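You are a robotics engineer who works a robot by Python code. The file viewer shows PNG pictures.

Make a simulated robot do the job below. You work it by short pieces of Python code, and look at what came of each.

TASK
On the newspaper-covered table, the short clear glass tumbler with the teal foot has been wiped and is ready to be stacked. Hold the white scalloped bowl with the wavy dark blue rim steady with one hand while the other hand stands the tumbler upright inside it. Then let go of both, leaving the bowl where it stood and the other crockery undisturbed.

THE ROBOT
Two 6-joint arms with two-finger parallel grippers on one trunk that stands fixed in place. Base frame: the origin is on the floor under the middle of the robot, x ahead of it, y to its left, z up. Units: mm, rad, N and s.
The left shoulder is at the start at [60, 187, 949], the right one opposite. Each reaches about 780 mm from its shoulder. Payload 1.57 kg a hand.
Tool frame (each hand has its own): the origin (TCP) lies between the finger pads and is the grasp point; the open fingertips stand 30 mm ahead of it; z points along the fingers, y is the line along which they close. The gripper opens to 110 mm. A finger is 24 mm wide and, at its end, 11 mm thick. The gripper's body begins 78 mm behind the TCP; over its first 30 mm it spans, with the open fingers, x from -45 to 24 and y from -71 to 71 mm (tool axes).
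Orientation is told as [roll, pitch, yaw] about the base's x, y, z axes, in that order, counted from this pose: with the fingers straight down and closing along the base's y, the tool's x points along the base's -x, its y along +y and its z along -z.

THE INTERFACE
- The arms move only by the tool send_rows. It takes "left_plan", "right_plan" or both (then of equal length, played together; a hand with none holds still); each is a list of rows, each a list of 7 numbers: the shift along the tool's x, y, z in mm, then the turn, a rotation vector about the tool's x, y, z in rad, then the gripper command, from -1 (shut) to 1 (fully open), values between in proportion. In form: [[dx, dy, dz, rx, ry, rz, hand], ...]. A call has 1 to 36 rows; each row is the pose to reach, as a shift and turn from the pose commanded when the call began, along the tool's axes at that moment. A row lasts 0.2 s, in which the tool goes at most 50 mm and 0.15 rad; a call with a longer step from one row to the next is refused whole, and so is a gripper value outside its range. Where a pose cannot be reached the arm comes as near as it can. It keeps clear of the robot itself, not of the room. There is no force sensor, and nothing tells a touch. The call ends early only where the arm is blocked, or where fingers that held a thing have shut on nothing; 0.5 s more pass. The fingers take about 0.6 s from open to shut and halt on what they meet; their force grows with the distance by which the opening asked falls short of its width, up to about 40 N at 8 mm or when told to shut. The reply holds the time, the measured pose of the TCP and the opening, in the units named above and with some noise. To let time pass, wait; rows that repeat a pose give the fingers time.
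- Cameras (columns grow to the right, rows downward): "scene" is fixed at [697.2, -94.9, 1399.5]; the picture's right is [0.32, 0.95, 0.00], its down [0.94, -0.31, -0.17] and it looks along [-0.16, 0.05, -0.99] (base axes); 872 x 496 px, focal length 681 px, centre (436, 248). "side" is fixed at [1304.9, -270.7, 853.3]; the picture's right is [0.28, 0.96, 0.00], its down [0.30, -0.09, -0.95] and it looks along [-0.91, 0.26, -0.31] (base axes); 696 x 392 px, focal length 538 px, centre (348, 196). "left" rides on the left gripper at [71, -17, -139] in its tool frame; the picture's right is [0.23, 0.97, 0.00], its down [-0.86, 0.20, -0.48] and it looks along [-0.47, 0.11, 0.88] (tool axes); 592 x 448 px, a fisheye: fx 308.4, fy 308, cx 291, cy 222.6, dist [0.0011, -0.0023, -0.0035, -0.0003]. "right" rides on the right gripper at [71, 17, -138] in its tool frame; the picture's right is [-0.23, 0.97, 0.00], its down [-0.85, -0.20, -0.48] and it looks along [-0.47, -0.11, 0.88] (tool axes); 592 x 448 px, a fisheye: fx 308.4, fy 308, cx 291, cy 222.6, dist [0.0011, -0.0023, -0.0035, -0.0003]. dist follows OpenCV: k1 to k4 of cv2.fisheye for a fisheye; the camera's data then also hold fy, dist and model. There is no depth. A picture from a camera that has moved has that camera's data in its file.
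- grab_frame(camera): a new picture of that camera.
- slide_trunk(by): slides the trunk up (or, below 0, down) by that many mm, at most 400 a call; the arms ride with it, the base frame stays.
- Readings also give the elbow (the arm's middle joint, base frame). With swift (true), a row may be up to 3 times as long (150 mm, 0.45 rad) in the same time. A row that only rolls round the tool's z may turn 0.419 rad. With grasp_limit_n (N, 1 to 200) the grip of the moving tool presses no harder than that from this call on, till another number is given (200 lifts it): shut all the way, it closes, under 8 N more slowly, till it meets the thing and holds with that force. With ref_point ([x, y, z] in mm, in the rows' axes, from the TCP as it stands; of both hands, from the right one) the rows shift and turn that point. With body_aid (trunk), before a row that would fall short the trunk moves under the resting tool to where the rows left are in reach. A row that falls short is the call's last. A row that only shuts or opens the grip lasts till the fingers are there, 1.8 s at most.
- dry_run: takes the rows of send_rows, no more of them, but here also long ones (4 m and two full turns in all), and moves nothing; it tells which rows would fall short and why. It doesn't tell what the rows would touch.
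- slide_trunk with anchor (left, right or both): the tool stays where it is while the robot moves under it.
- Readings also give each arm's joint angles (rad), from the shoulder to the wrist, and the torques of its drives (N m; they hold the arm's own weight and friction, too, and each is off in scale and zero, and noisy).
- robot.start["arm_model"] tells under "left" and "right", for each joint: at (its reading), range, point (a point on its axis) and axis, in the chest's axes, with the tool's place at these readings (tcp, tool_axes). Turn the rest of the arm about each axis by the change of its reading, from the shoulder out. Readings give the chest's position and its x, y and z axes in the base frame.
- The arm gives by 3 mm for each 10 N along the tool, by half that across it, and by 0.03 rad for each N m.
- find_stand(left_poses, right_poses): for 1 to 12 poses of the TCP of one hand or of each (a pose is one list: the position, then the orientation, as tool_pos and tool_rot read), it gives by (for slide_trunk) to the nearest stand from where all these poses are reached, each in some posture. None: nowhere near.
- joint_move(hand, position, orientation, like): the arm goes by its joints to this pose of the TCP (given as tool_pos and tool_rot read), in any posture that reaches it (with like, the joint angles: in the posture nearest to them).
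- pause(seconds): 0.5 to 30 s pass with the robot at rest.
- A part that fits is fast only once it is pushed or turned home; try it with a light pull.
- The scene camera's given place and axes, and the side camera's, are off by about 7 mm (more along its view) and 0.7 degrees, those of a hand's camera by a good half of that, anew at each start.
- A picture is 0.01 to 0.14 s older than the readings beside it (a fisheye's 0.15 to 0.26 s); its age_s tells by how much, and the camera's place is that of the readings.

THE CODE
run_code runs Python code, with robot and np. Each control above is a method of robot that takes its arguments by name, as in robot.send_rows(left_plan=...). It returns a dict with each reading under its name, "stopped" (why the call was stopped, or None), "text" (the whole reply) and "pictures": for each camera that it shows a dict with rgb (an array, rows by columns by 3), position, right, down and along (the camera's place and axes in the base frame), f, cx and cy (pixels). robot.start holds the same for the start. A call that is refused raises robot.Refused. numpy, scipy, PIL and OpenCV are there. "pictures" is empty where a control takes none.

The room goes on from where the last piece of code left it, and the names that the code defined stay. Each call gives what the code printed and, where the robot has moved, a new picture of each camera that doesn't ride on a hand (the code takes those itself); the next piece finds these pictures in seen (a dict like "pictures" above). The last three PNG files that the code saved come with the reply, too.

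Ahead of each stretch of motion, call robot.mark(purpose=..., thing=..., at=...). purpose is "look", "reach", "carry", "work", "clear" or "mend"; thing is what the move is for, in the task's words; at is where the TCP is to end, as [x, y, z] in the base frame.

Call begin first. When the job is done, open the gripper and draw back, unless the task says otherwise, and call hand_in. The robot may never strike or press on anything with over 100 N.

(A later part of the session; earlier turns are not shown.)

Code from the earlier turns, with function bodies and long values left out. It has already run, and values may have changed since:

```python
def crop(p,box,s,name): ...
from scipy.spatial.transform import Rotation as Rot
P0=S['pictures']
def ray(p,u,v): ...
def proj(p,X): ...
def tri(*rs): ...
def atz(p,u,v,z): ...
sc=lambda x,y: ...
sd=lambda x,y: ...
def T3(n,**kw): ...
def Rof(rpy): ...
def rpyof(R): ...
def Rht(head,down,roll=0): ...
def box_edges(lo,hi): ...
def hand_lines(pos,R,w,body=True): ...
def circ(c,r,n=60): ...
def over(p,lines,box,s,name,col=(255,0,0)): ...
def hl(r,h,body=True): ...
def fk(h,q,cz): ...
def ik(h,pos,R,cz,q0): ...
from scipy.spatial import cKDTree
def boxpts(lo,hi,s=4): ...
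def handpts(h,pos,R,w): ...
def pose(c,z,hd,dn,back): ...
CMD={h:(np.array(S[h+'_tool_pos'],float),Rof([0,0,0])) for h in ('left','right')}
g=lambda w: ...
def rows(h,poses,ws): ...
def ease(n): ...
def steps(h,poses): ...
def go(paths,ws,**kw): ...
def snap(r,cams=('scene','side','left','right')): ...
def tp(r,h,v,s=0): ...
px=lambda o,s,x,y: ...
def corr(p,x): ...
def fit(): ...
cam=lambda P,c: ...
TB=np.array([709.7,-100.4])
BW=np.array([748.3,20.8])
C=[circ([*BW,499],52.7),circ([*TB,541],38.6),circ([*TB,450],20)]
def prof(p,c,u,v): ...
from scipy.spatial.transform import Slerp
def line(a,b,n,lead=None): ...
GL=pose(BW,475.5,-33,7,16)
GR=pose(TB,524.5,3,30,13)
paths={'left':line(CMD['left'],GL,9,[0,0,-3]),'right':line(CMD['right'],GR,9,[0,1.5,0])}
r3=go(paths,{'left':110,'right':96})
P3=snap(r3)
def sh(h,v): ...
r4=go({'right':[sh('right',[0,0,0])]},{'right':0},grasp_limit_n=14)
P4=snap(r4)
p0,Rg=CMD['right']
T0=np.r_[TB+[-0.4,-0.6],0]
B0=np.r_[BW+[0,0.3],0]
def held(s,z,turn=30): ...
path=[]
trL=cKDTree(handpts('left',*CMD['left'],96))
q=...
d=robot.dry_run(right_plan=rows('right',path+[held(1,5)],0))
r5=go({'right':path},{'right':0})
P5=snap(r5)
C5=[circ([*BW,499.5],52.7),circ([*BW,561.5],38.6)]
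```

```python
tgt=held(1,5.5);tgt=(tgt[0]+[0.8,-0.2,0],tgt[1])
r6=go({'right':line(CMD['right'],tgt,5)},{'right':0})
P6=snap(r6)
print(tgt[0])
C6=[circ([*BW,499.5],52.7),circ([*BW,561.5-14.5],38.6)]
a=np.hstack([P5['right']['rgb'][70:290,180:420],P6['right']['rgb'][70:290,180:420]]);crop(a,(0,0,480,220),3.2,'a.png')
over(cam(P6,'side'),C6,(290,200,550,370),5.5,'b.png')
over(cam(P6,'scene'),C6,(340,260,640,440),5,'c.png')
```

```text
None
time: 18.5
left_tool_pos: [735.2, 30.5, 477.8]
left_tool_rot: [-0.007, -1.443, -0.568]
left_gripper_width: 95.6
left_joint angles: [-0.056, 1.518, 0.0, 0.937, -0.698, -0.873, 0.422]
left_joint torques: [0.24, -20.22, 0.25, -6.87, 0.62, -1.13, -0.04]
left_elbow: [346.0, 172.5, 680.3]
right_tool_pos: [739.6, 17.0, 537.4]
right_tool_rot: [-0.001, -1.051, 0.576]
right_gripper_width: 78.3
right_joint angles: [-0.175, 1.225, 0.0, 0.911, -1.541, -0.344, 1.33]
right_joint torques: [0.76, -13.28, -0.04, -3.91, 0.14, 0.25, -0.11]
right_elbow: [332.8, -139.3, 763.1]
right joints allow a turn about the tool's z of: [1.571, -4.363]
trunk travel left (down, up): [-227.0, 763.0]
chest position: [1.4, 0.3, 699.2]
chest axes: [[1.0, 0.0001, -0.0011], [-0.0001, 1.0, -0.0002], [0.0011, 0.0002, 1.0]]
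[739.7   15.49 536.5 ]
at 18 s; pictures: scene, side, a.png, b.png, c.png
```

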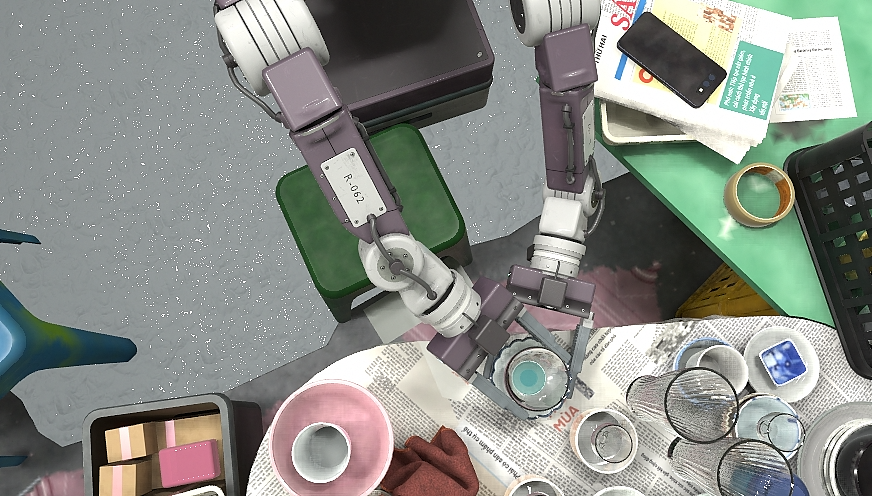

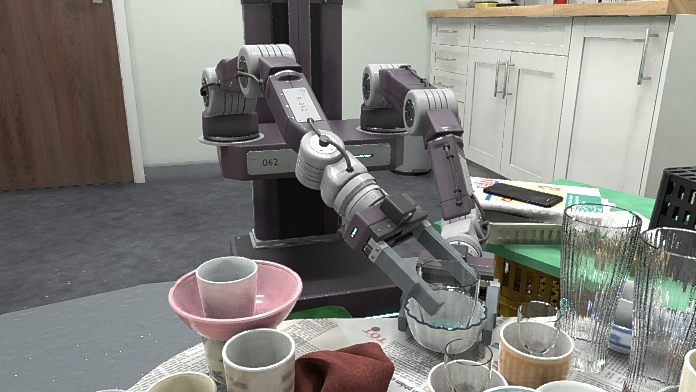

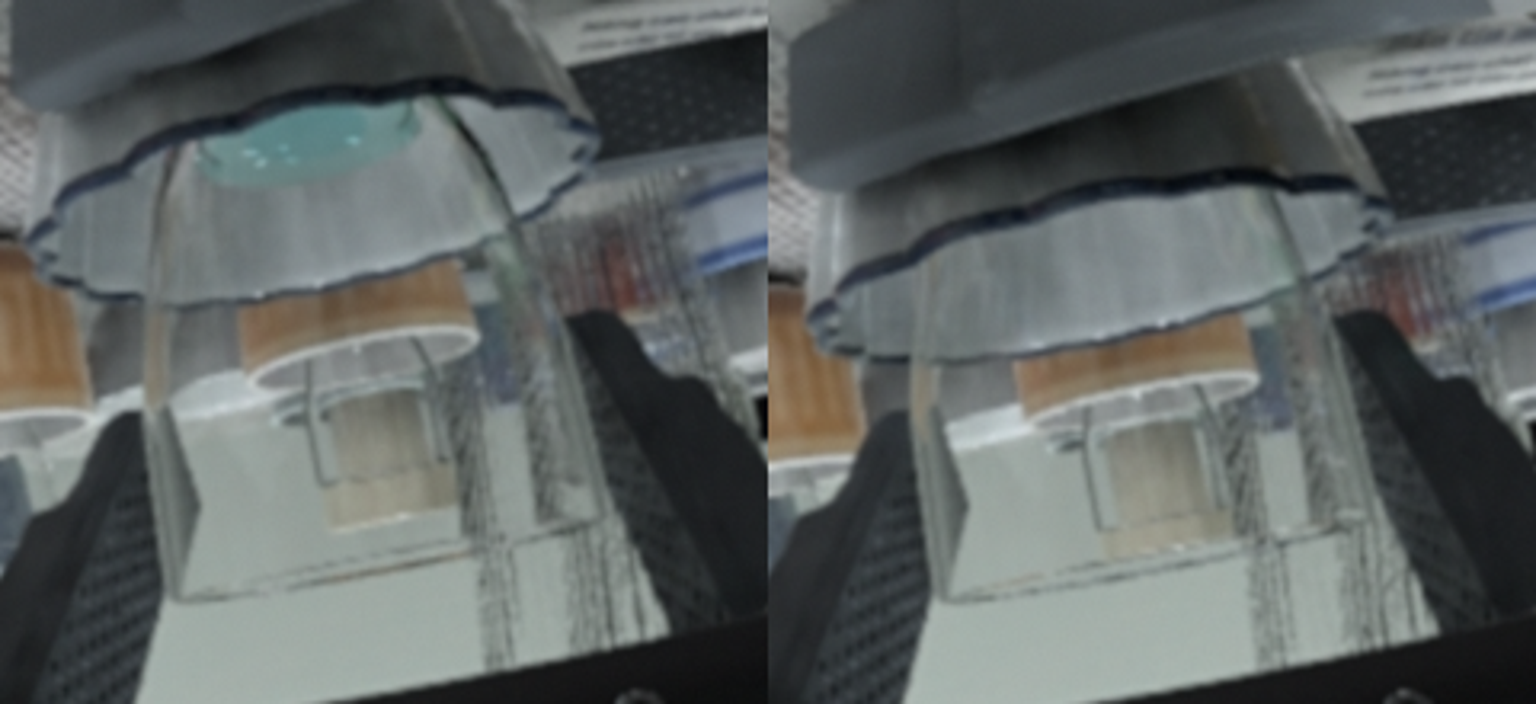

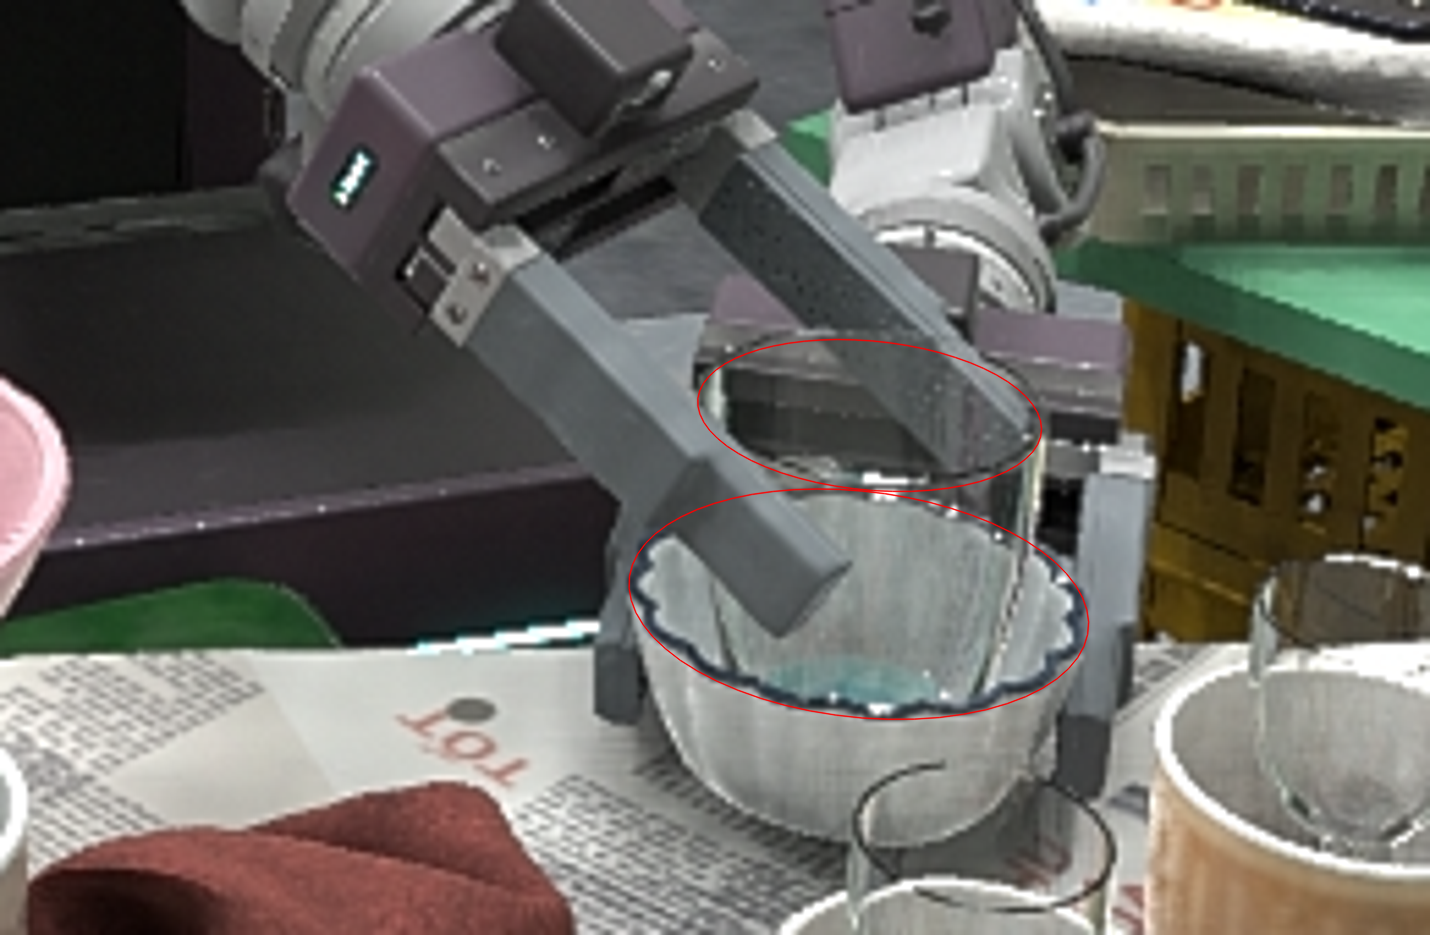

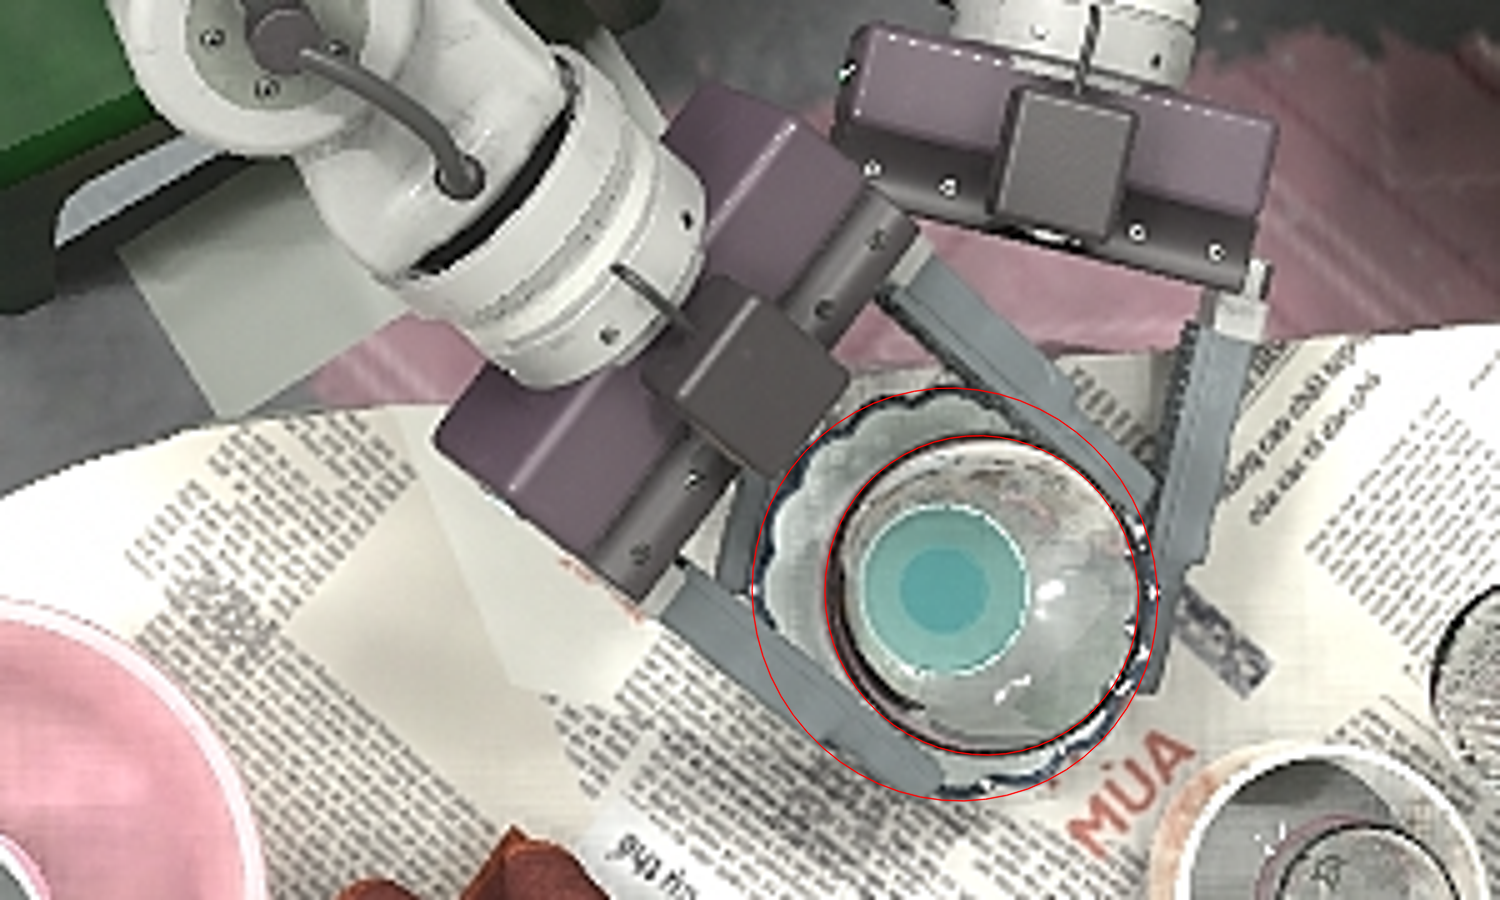

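```python
def away(h,back,end,n):
    p0,Ra=CMD[h];sl=Slerp([0,1],Rot.from_matrix([Ra,end[1]]))
    c1=p0-0.6*back*Ra[:,2];c2=p0-back*Ra[:,2];out=[]
    for t in ease(n):
        t=min(t,1);out.append(((1-t)**3*p0+3*(1-t)**2*t*c1+3*(1-t)*t*t*c2+t**3*end[0],sl(t**3).as_matrix()))
    return out
tum=np.vstack([circ([*(BW+[0,0.7]),z+7],np.interp(z,[450,469,490,515,542],[18,27,34,38,39.2]),120) for z in np.arange(450,543,2)]);trT=cKDTree(tum)
pr=away('right',105,(np.array([625.,-115,630]),Rht(15,30)),11)
q=np.array(r6['right_joint angles']);cl=[]
for p,R in pr:
    H=handpts('right',p,R,94);q,e=ik('right',p,R,699,q);cl.append(trT.query(H)[0].min());print(p,round(cl[-1],1),round(trL.query(H)[0].min(),1),q)
d=robot.dry_run(right_plan=rows('right',pr,94));print(d['text'],steps('right',pr))
assert 'every row' in d['text'] and min(cl)>5
robot.mark(purpose='clear',thing='glass tumbler with the teal foot',at=[625,-115,630])
r7=go({'right':[CMD['right']]+pr},{'right':94})
P7=snap(r7)
over(cam(P7,'side'),C6,(290,200,550,370),5.5,'b.png')
over(cam(P7,'scene'),C6,(340,260,640,440),5,'c.png')
```

```text
[736.94  13.69 538.4 ] 7.6 14.1 [-0.17  1.21  0.    0.94 -1.54 -0.35  1.32]
[729.09   8.56 543.82] 7.7 14.1 [-0.16  1.15  0.    1.03 -1.44 -0.36  1.21]
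[717.26   0.62 552.03] 7.6 14.3 [-0.15  1.08  0.    1.15 -1.32 -0.38  1.08]
[702.91  -9.8  562.19] 13.4 19.5 [-0.13  1.    0.    1.28 -1.21 -0.4   0.95]
[687.42 -22.88 573.64] 26.6 23.6 [-0.12  0.92  0.    1.42 -1.11 -0.42  0.84]
[671.91 -38.97 585.88] 44.0 41.8 [-0.1   0.83  0.    1.55 -1.   -0.43  0.74]
[657.25 -57.91 598.41] 63.4 63.5 [-0.08  0.75  0.    1.67 -0.88 -0.43  0.64]
[644.31 -78.18 610.4 ] 83.2 78.9 [-0.07  0.67  0.    1.77 -0.76 -0.42  0.54]
[634.02 -96.84 620.6 ] 99.7 95.9 [-0.06  0.6   0.    1.84 -0.63 -0.41  0.45]
[ 627.33 -110.16  627.53] 111.5 108.9 [-0.05  0.56  0.    1.89 -0.54 -0.4   0.39]
[ 625. -115.  630.] 115.9 113.8 [-0.05  0.55  0.    1.91 -0.51 -0.39  0.36]
every row is in reach (np.float64(27.02052257756251), 0.06716342001182848)
None
time: 21.5
left_tool_pos: [735.2, 30.4, 477.8]
left_tool_rot: [-0.009, -1.443, -0.564]
left_gripper_width: 95.6
left_joint angles: [-0.054, 1.518, 0.0, 0.937, -0.698, -0.873, 0.424]
left_joint torques: [0.65, -20.57, 0.36, -6.29, 0.6, -1.16, -0.09]
left_elbow: [346.0, 172.5, 680.3]
right_tool_pos: [626.1, -116.2, 628.5]
right_tool_rot: [-0.003, -1.045, 0.266]
right_gripper_width: 94.3
right_joint angles: [-0.047, 0.552, 0.0, 1.911, -0.49, -0.4, 0.346]
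right_joint torques: [-0.71, -10.68, -0.06, -4.57, 0.27, -0.9, -0.13]
right_elbow: [239.3, -178.1, 921.9]
right joints allow a turn about the tool's z of: [2.618, -3.316]
trunk travel left (down, up): [-227.0, 763.0]
chest position: [1.4, 0.2, 699.1]
chest axes: [[1.0, 0.0, -0.0012], [0.0, 1.0, 0.0], [0.0012, 0.0, 1.0]]
at 21 s; pictures: scene, side, b.png, c.png
```

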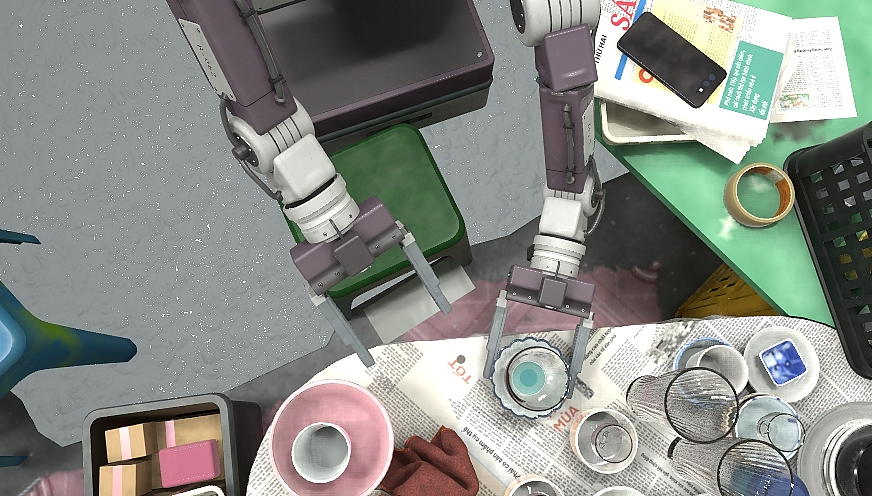

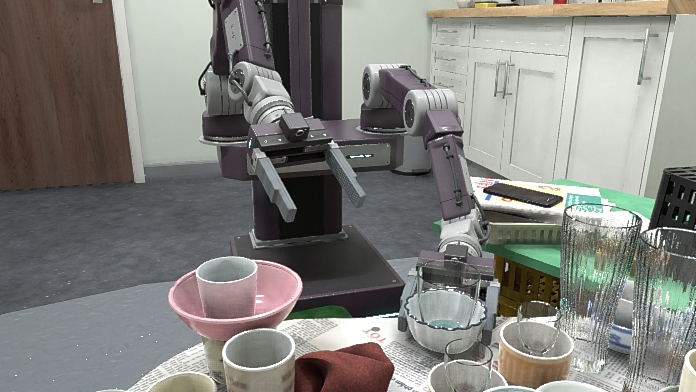

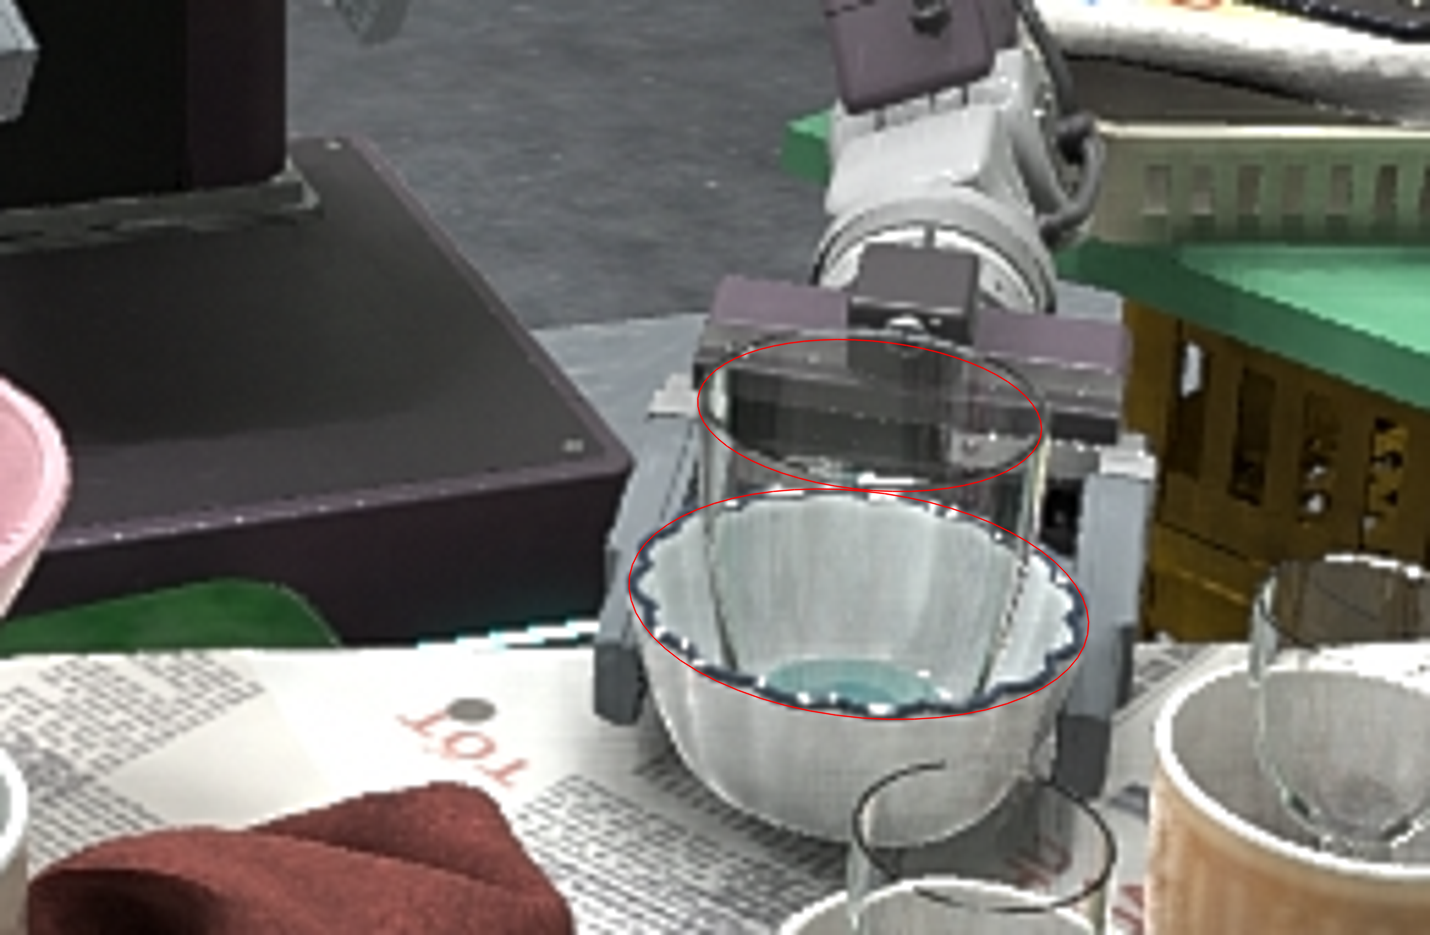

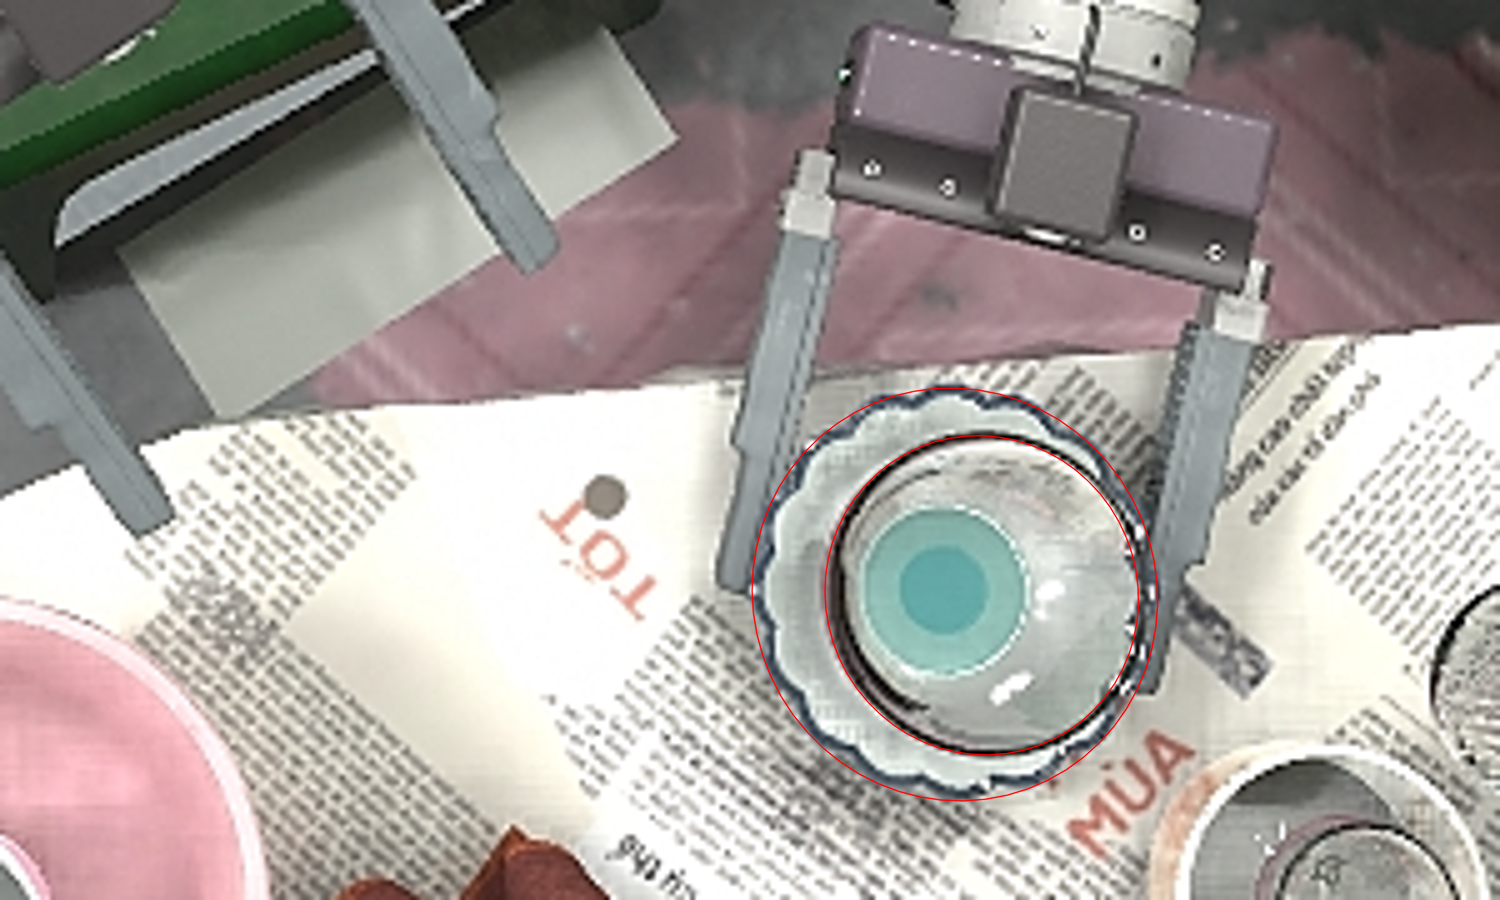

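```python
bowl=np.vstack([circ([*BW,z],np.interp(z,[450,454,463,476,490,500],[25,30,40,45.5,49.5,52.7]),160) for z in np.arange(450,501,2)]);trB=cKDTree(np.vstack([bowl,tum]))
trR=cKDTree(handpts('right',*CMD['right'],110))
p0l,Ra=CMD['left'];end=(np.array([630.,110,600]),Rht(-20,26));sl=Slerp([0,1],Rot.from_matrix([Ra,end[1]]))
c1=p0l-45*Ra[:,2];c2=np.array([660.,76,520]);pl=[]
for t in ease(11):
    t=min(t,1);pl.append(((1-t)**3*p0l+3*(1-t)**2*t*c1+3*(1-t)*t*t*c2+t**3*end[0],sl(t).as_matrix()))
q=np.array(r7['left_joint angles']);cl=[]
for p,R in pl:
    H=handpts('left',p,R,110);q,e=ik('left',p,R,699,q);cl.append(trB.query(H)[0].min());print(p,round(cl[-1],1),round(trR.query(H)[0].min(),1),q,fk('left',q,699)[2][5])
d=robot.dry_run(left_plan=rows('left',pl,110));print(d['text'],steps('left',pl))
assert 'every row' in d['text'] and min(cl)>4 and max((p-243*R[:,2])[1] for p,R in pl if (p-243*R[:,2])[2]<600)<182
robot.mark(purpose='clear',thing='white scalloped bowl',at=[630,110,600])
r8=go({'left':[CMD['left']]+pl,'right':[CMD['right']]*12},{'left':110,'right':110})
P8=snap(r8)
crop(np.hstack([P0['side']['rgb'][190:392,150:696]]),(0,0,546,202),2.6,'a.png')
crop(np.vstack([P0['side']['rgb'][190:392,150:696],P8['side']['rgb'][190:392,150:696]]),(0,0,546,404),2.6,'a.png')
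crop(np.vstack([P0['scene']['rgb'][310:496,250:872],P8['scene']['rgb'][310:496,250:872]]),(0,0,622,372),2.4,'b.png')
```

```text
[733.58  32.27 477.82] 4.5 109.2 [-0.05  1.51  0.    0.95 -0.7  -0.87  0.42] [530.9  162.65 509.  ]
[726.92  36.53 479.36] 4.1 107.9 [-0.05  1.46  0.    1.05 -0.67 -0.88  0.39] [523.12 163.91 515.24]
[716.42  43.16 483.17] 3.1 105.7 [-0.05  1.38  0.    1.18 -0.63 -0.9   0.34] [511.1  165.71 526.45]
[703.    51.65 490.64] 3.6 102.9 [-0.05  1.29  0.    1.34 -0.59 -0.9   0.3 ] [496.17 167.8  543.37]
[687.88  61.49 502.82] 10.2 98.7 [-0.04  1.18  0.    1.49 -0.55 -0.89  0.26] [479.96 170.1  566.26]
[672.49  72.19 519.87] 24.1 89.4 [-0.04  1.07  0.    1.63 -0.53 -0.86  0.24] [464.15 172.68 594.32]
[658.22  83.13 540.57] 42.4 81.3 [-0.03  0.95  0.    1.74 -0.51 -0.81  0.24] [450.15 175.62 625.43]
[646.23  93.48 562.36] 55.8 79.2 [-0.03  0.84  0.    1.83 -0.51 -0.74  0.25] [438.95 178.79 656.2 ]
[637.3  102.14 581.76] 70.3 80.5 [-0.02  0.75  0.    1.88 -0.53 -0.67  0.28] [430.98 181.77 682.47]
[631.83 107.95 595.19] 81.0 82.4 [-0.01  0.69  0.    1.9  -0.54 -0.62  0.31] [426.29 183.94 700.21]
[630. 110. 600.] 84.8 83.4 [-0.01  0.67  0.    1.91 -0.55 -0.6   0.32] [424.75 184.74 706.48]
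every row is in reach (np.float64(27.419885418624805), 0.057098976442122897)
Traceback (most recent call last):
  File "code18", line 12, in <module>
    assert 'every row' in d['text'] and min(cl)>4 and max((p-243*R[:,2])[1] for p,R in pl if (p-243*R[:,2])[2]<600)<182
           ^^^^^^^^^^^^^^^^^^^^^^^^^^^^^^^^^^^^^^^^^^^^^^^^^^^^^^^^^^^^^^^^^^^^^^^^^^^^^^^^^^^^^^^^^^^^^^^^^^^^^^^^^^^^
AssertionError
at 21 s; pictures: scene, side
```

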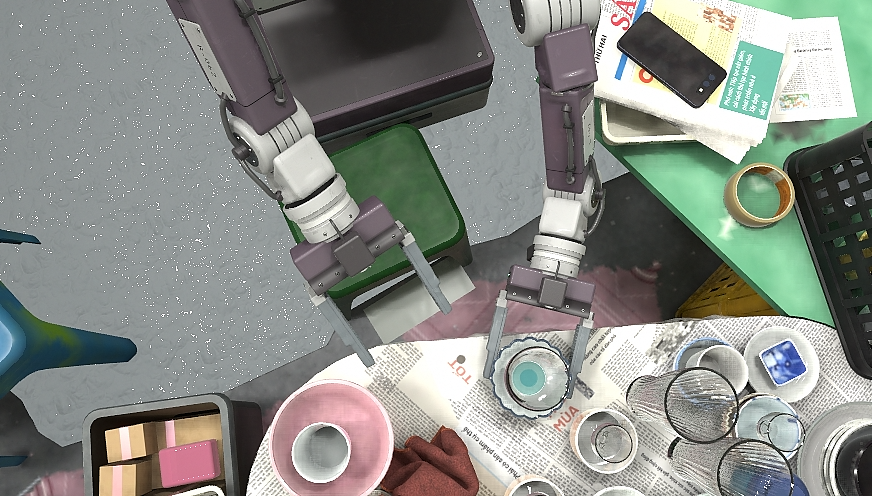

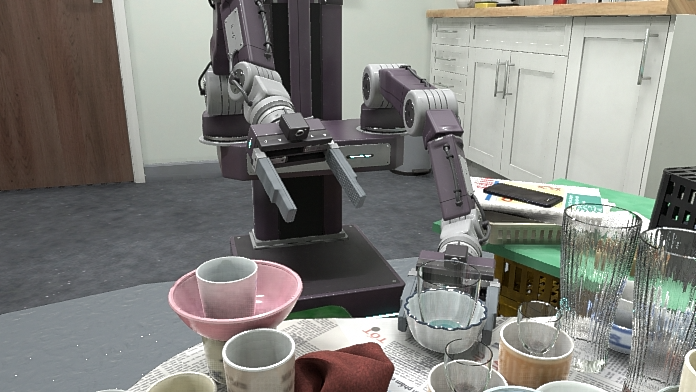

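```python
pl2=[]
for i,(p,R) in enumerate(pl):
    if i<5: off=(R.T@(np.r_[BW,490]-p))[1]*(0.6 if i==0 else 1)+0.4
    pl2.append((p+off*R[:,1],R))
cl=[trB.query(handpts('left',p,R,110))[0].min() for p,R in pl2];print(np.array(cl),pl2[-1][0])
d=robot.dry_run(left_plan=rows('left',pl2,110));print(d['text'])
assert 'every row' in d['text'] and min(cl)>4
robot.mark(purpose='clear',thing='white scalloped bowl',at=[float(v) for v in pl2[-1][0]])
r8=go({'left':[CMD['left']]+pl2},{'left':110})
P8=snap(r8)
crop(np.vstack([P0['side']['rgb'][190:392,150:696],P8['side']['rgb'][190:392,150:696]]),(0,0,546,404),2.6,'a.png')
crop(np.vstack([P0['scene']['rgb'][310:496,250:872],P8['scene']['rgb'][310:496,250:872]]),(0,0,622,372),2.4,'b.png')
over(cam(P8,'scene'),C6+[circ([*BW,467],22.5)],(440,310,620,440),7,'c.png')
```

```text
[ 5.04  5.59  5.4   7.28 16.04 28.44 45.34 58.24 71.93 82.14 85.82] [627.34 102.7  600.  ]
every row is in reach
None
time: 24.4
left_tool_pos: [627.8, 100.2, 599.0]
left_tool_rot: [0.001, -1.111, -0.348]
left_gripper_width: 109.7
left_joint angles: [-0.033, 0.665, 0.0, 1.929, -0.51, -0.607, 0.286]
left_joint torques: [0.26, -14.73, 0.25, -5.59, 0.25, -0.82, -0.07]
left_elbow: [264.1, 180.1, 902.9]
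right_tool_pos: [626.3, -115.8, 628.5]
right_tool_rot: [-0.006, -1.045, 0.267]
right_gripper_width: 94.3
right_joint angles: [-0.047, 0.553, 0.0, 1.909, -0.489, -0.398, 0.346]
right_joint torques: [-0.32, -11.47, -0.1, -4.27, 0.21, -0.94, -0.11]
right_elbow: [239.3, -178.1, 921.9]
left joints allow a turn about the tool's z of: [3.316, -2.618]
trunk travel left (down, up): [-227.0, 763.0]
chest position: [1.1, 0.2, 699.1]
chest axes: [[1.0, 0.0, -0.0007], [0.0, 1.0, 0.0], [0.0007, 0.0, 1.0]]
at 24 s; pictures: scene, side, a.png, b.png, c.png
```

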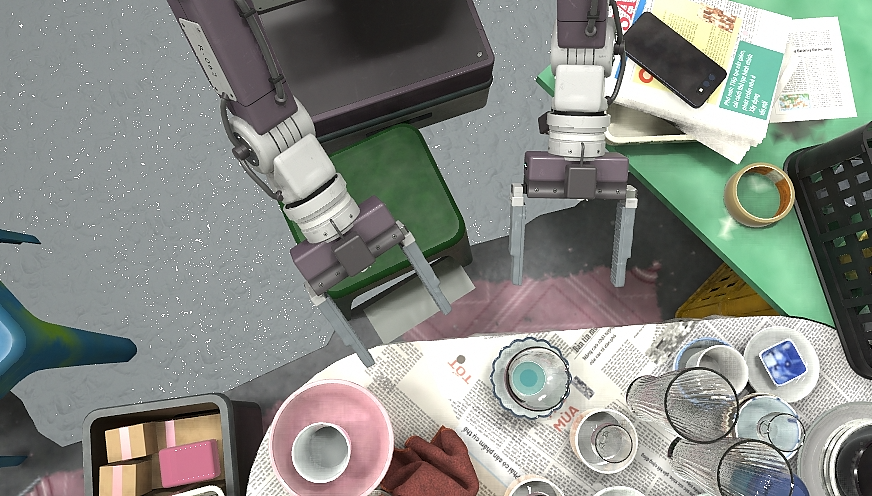

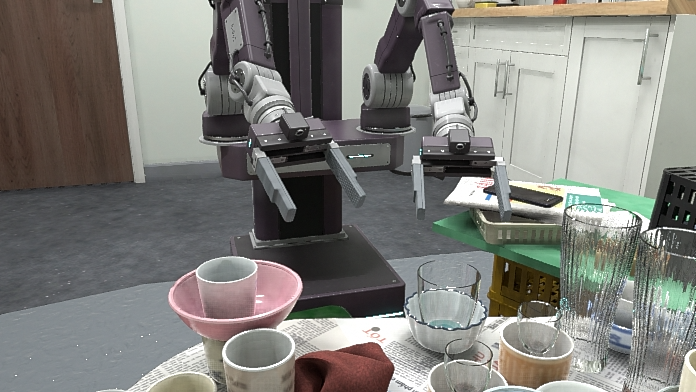

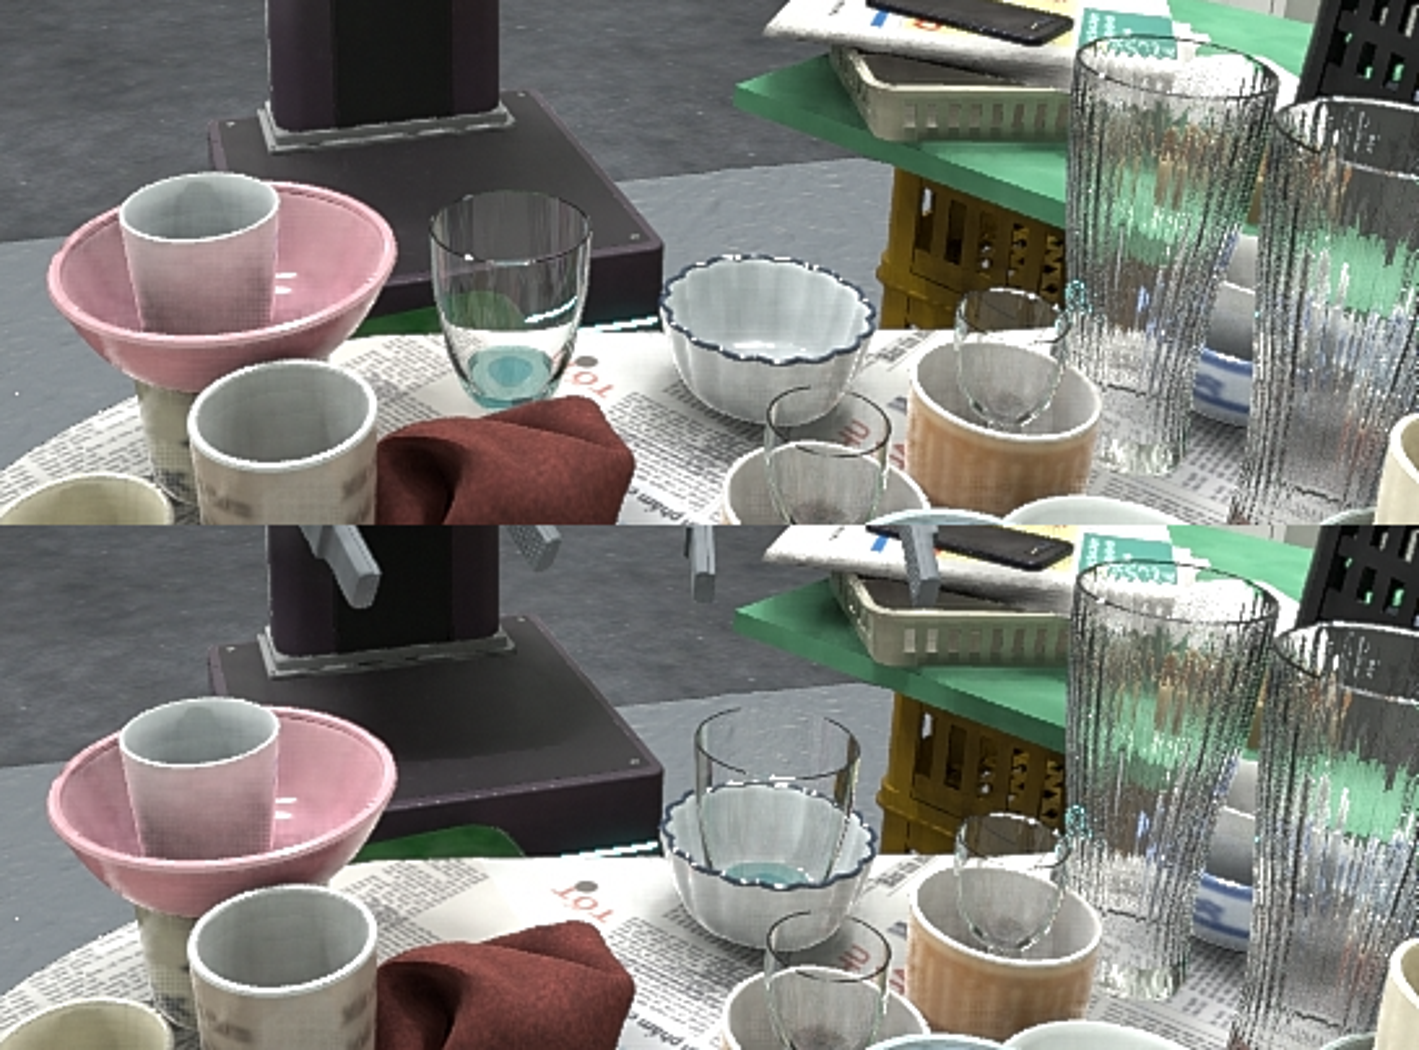

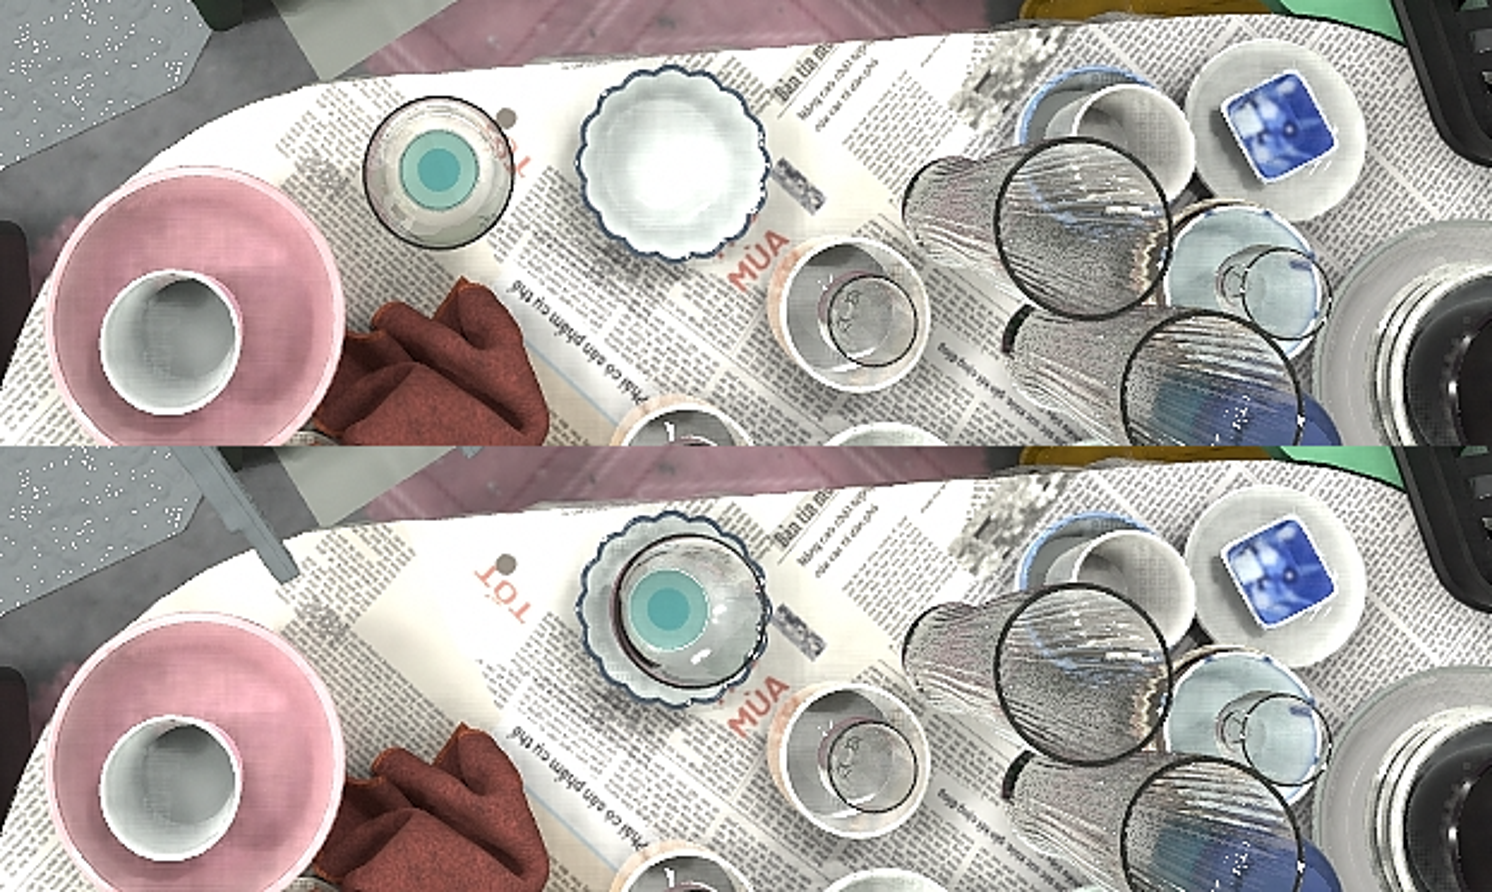

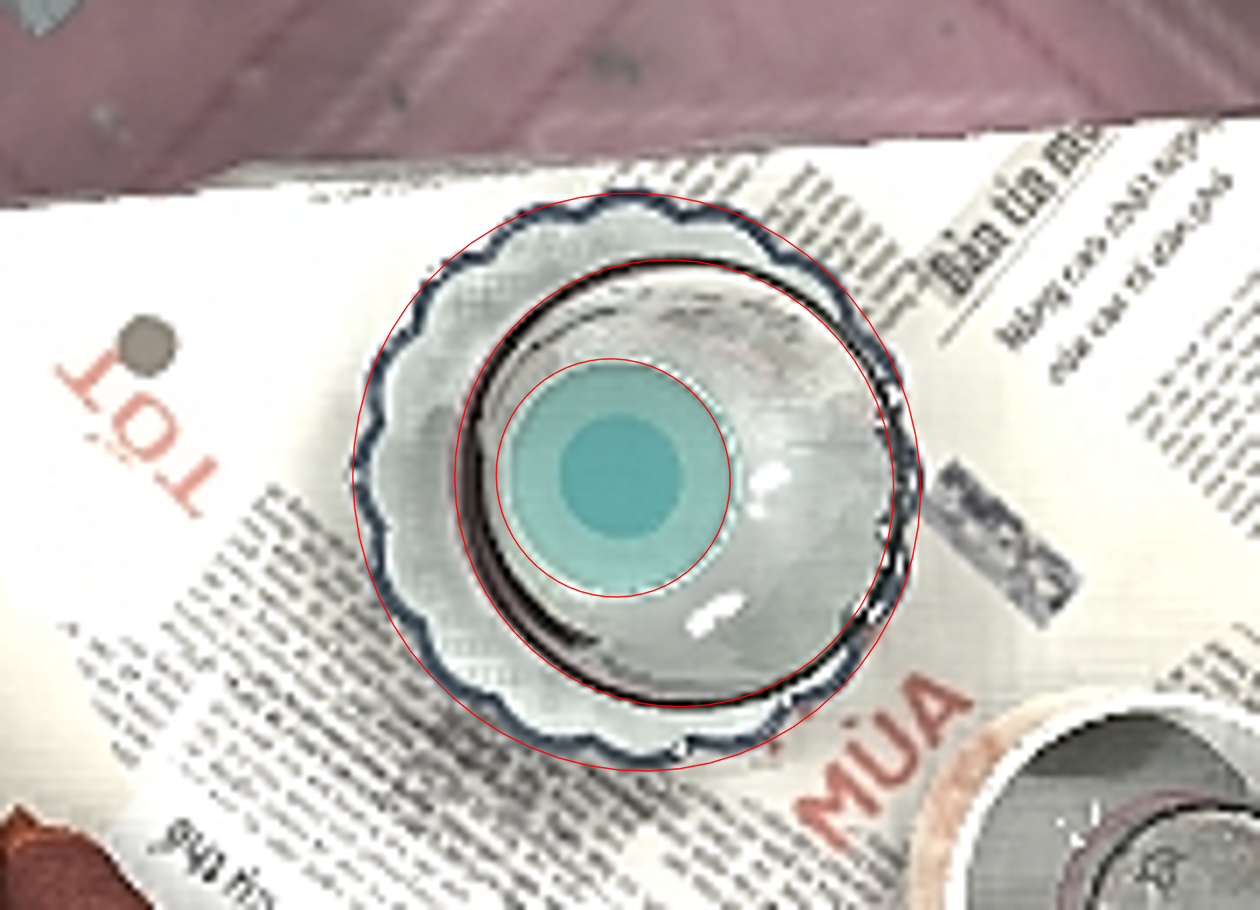

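Request:
hand_in()

```text
Handed in.
```

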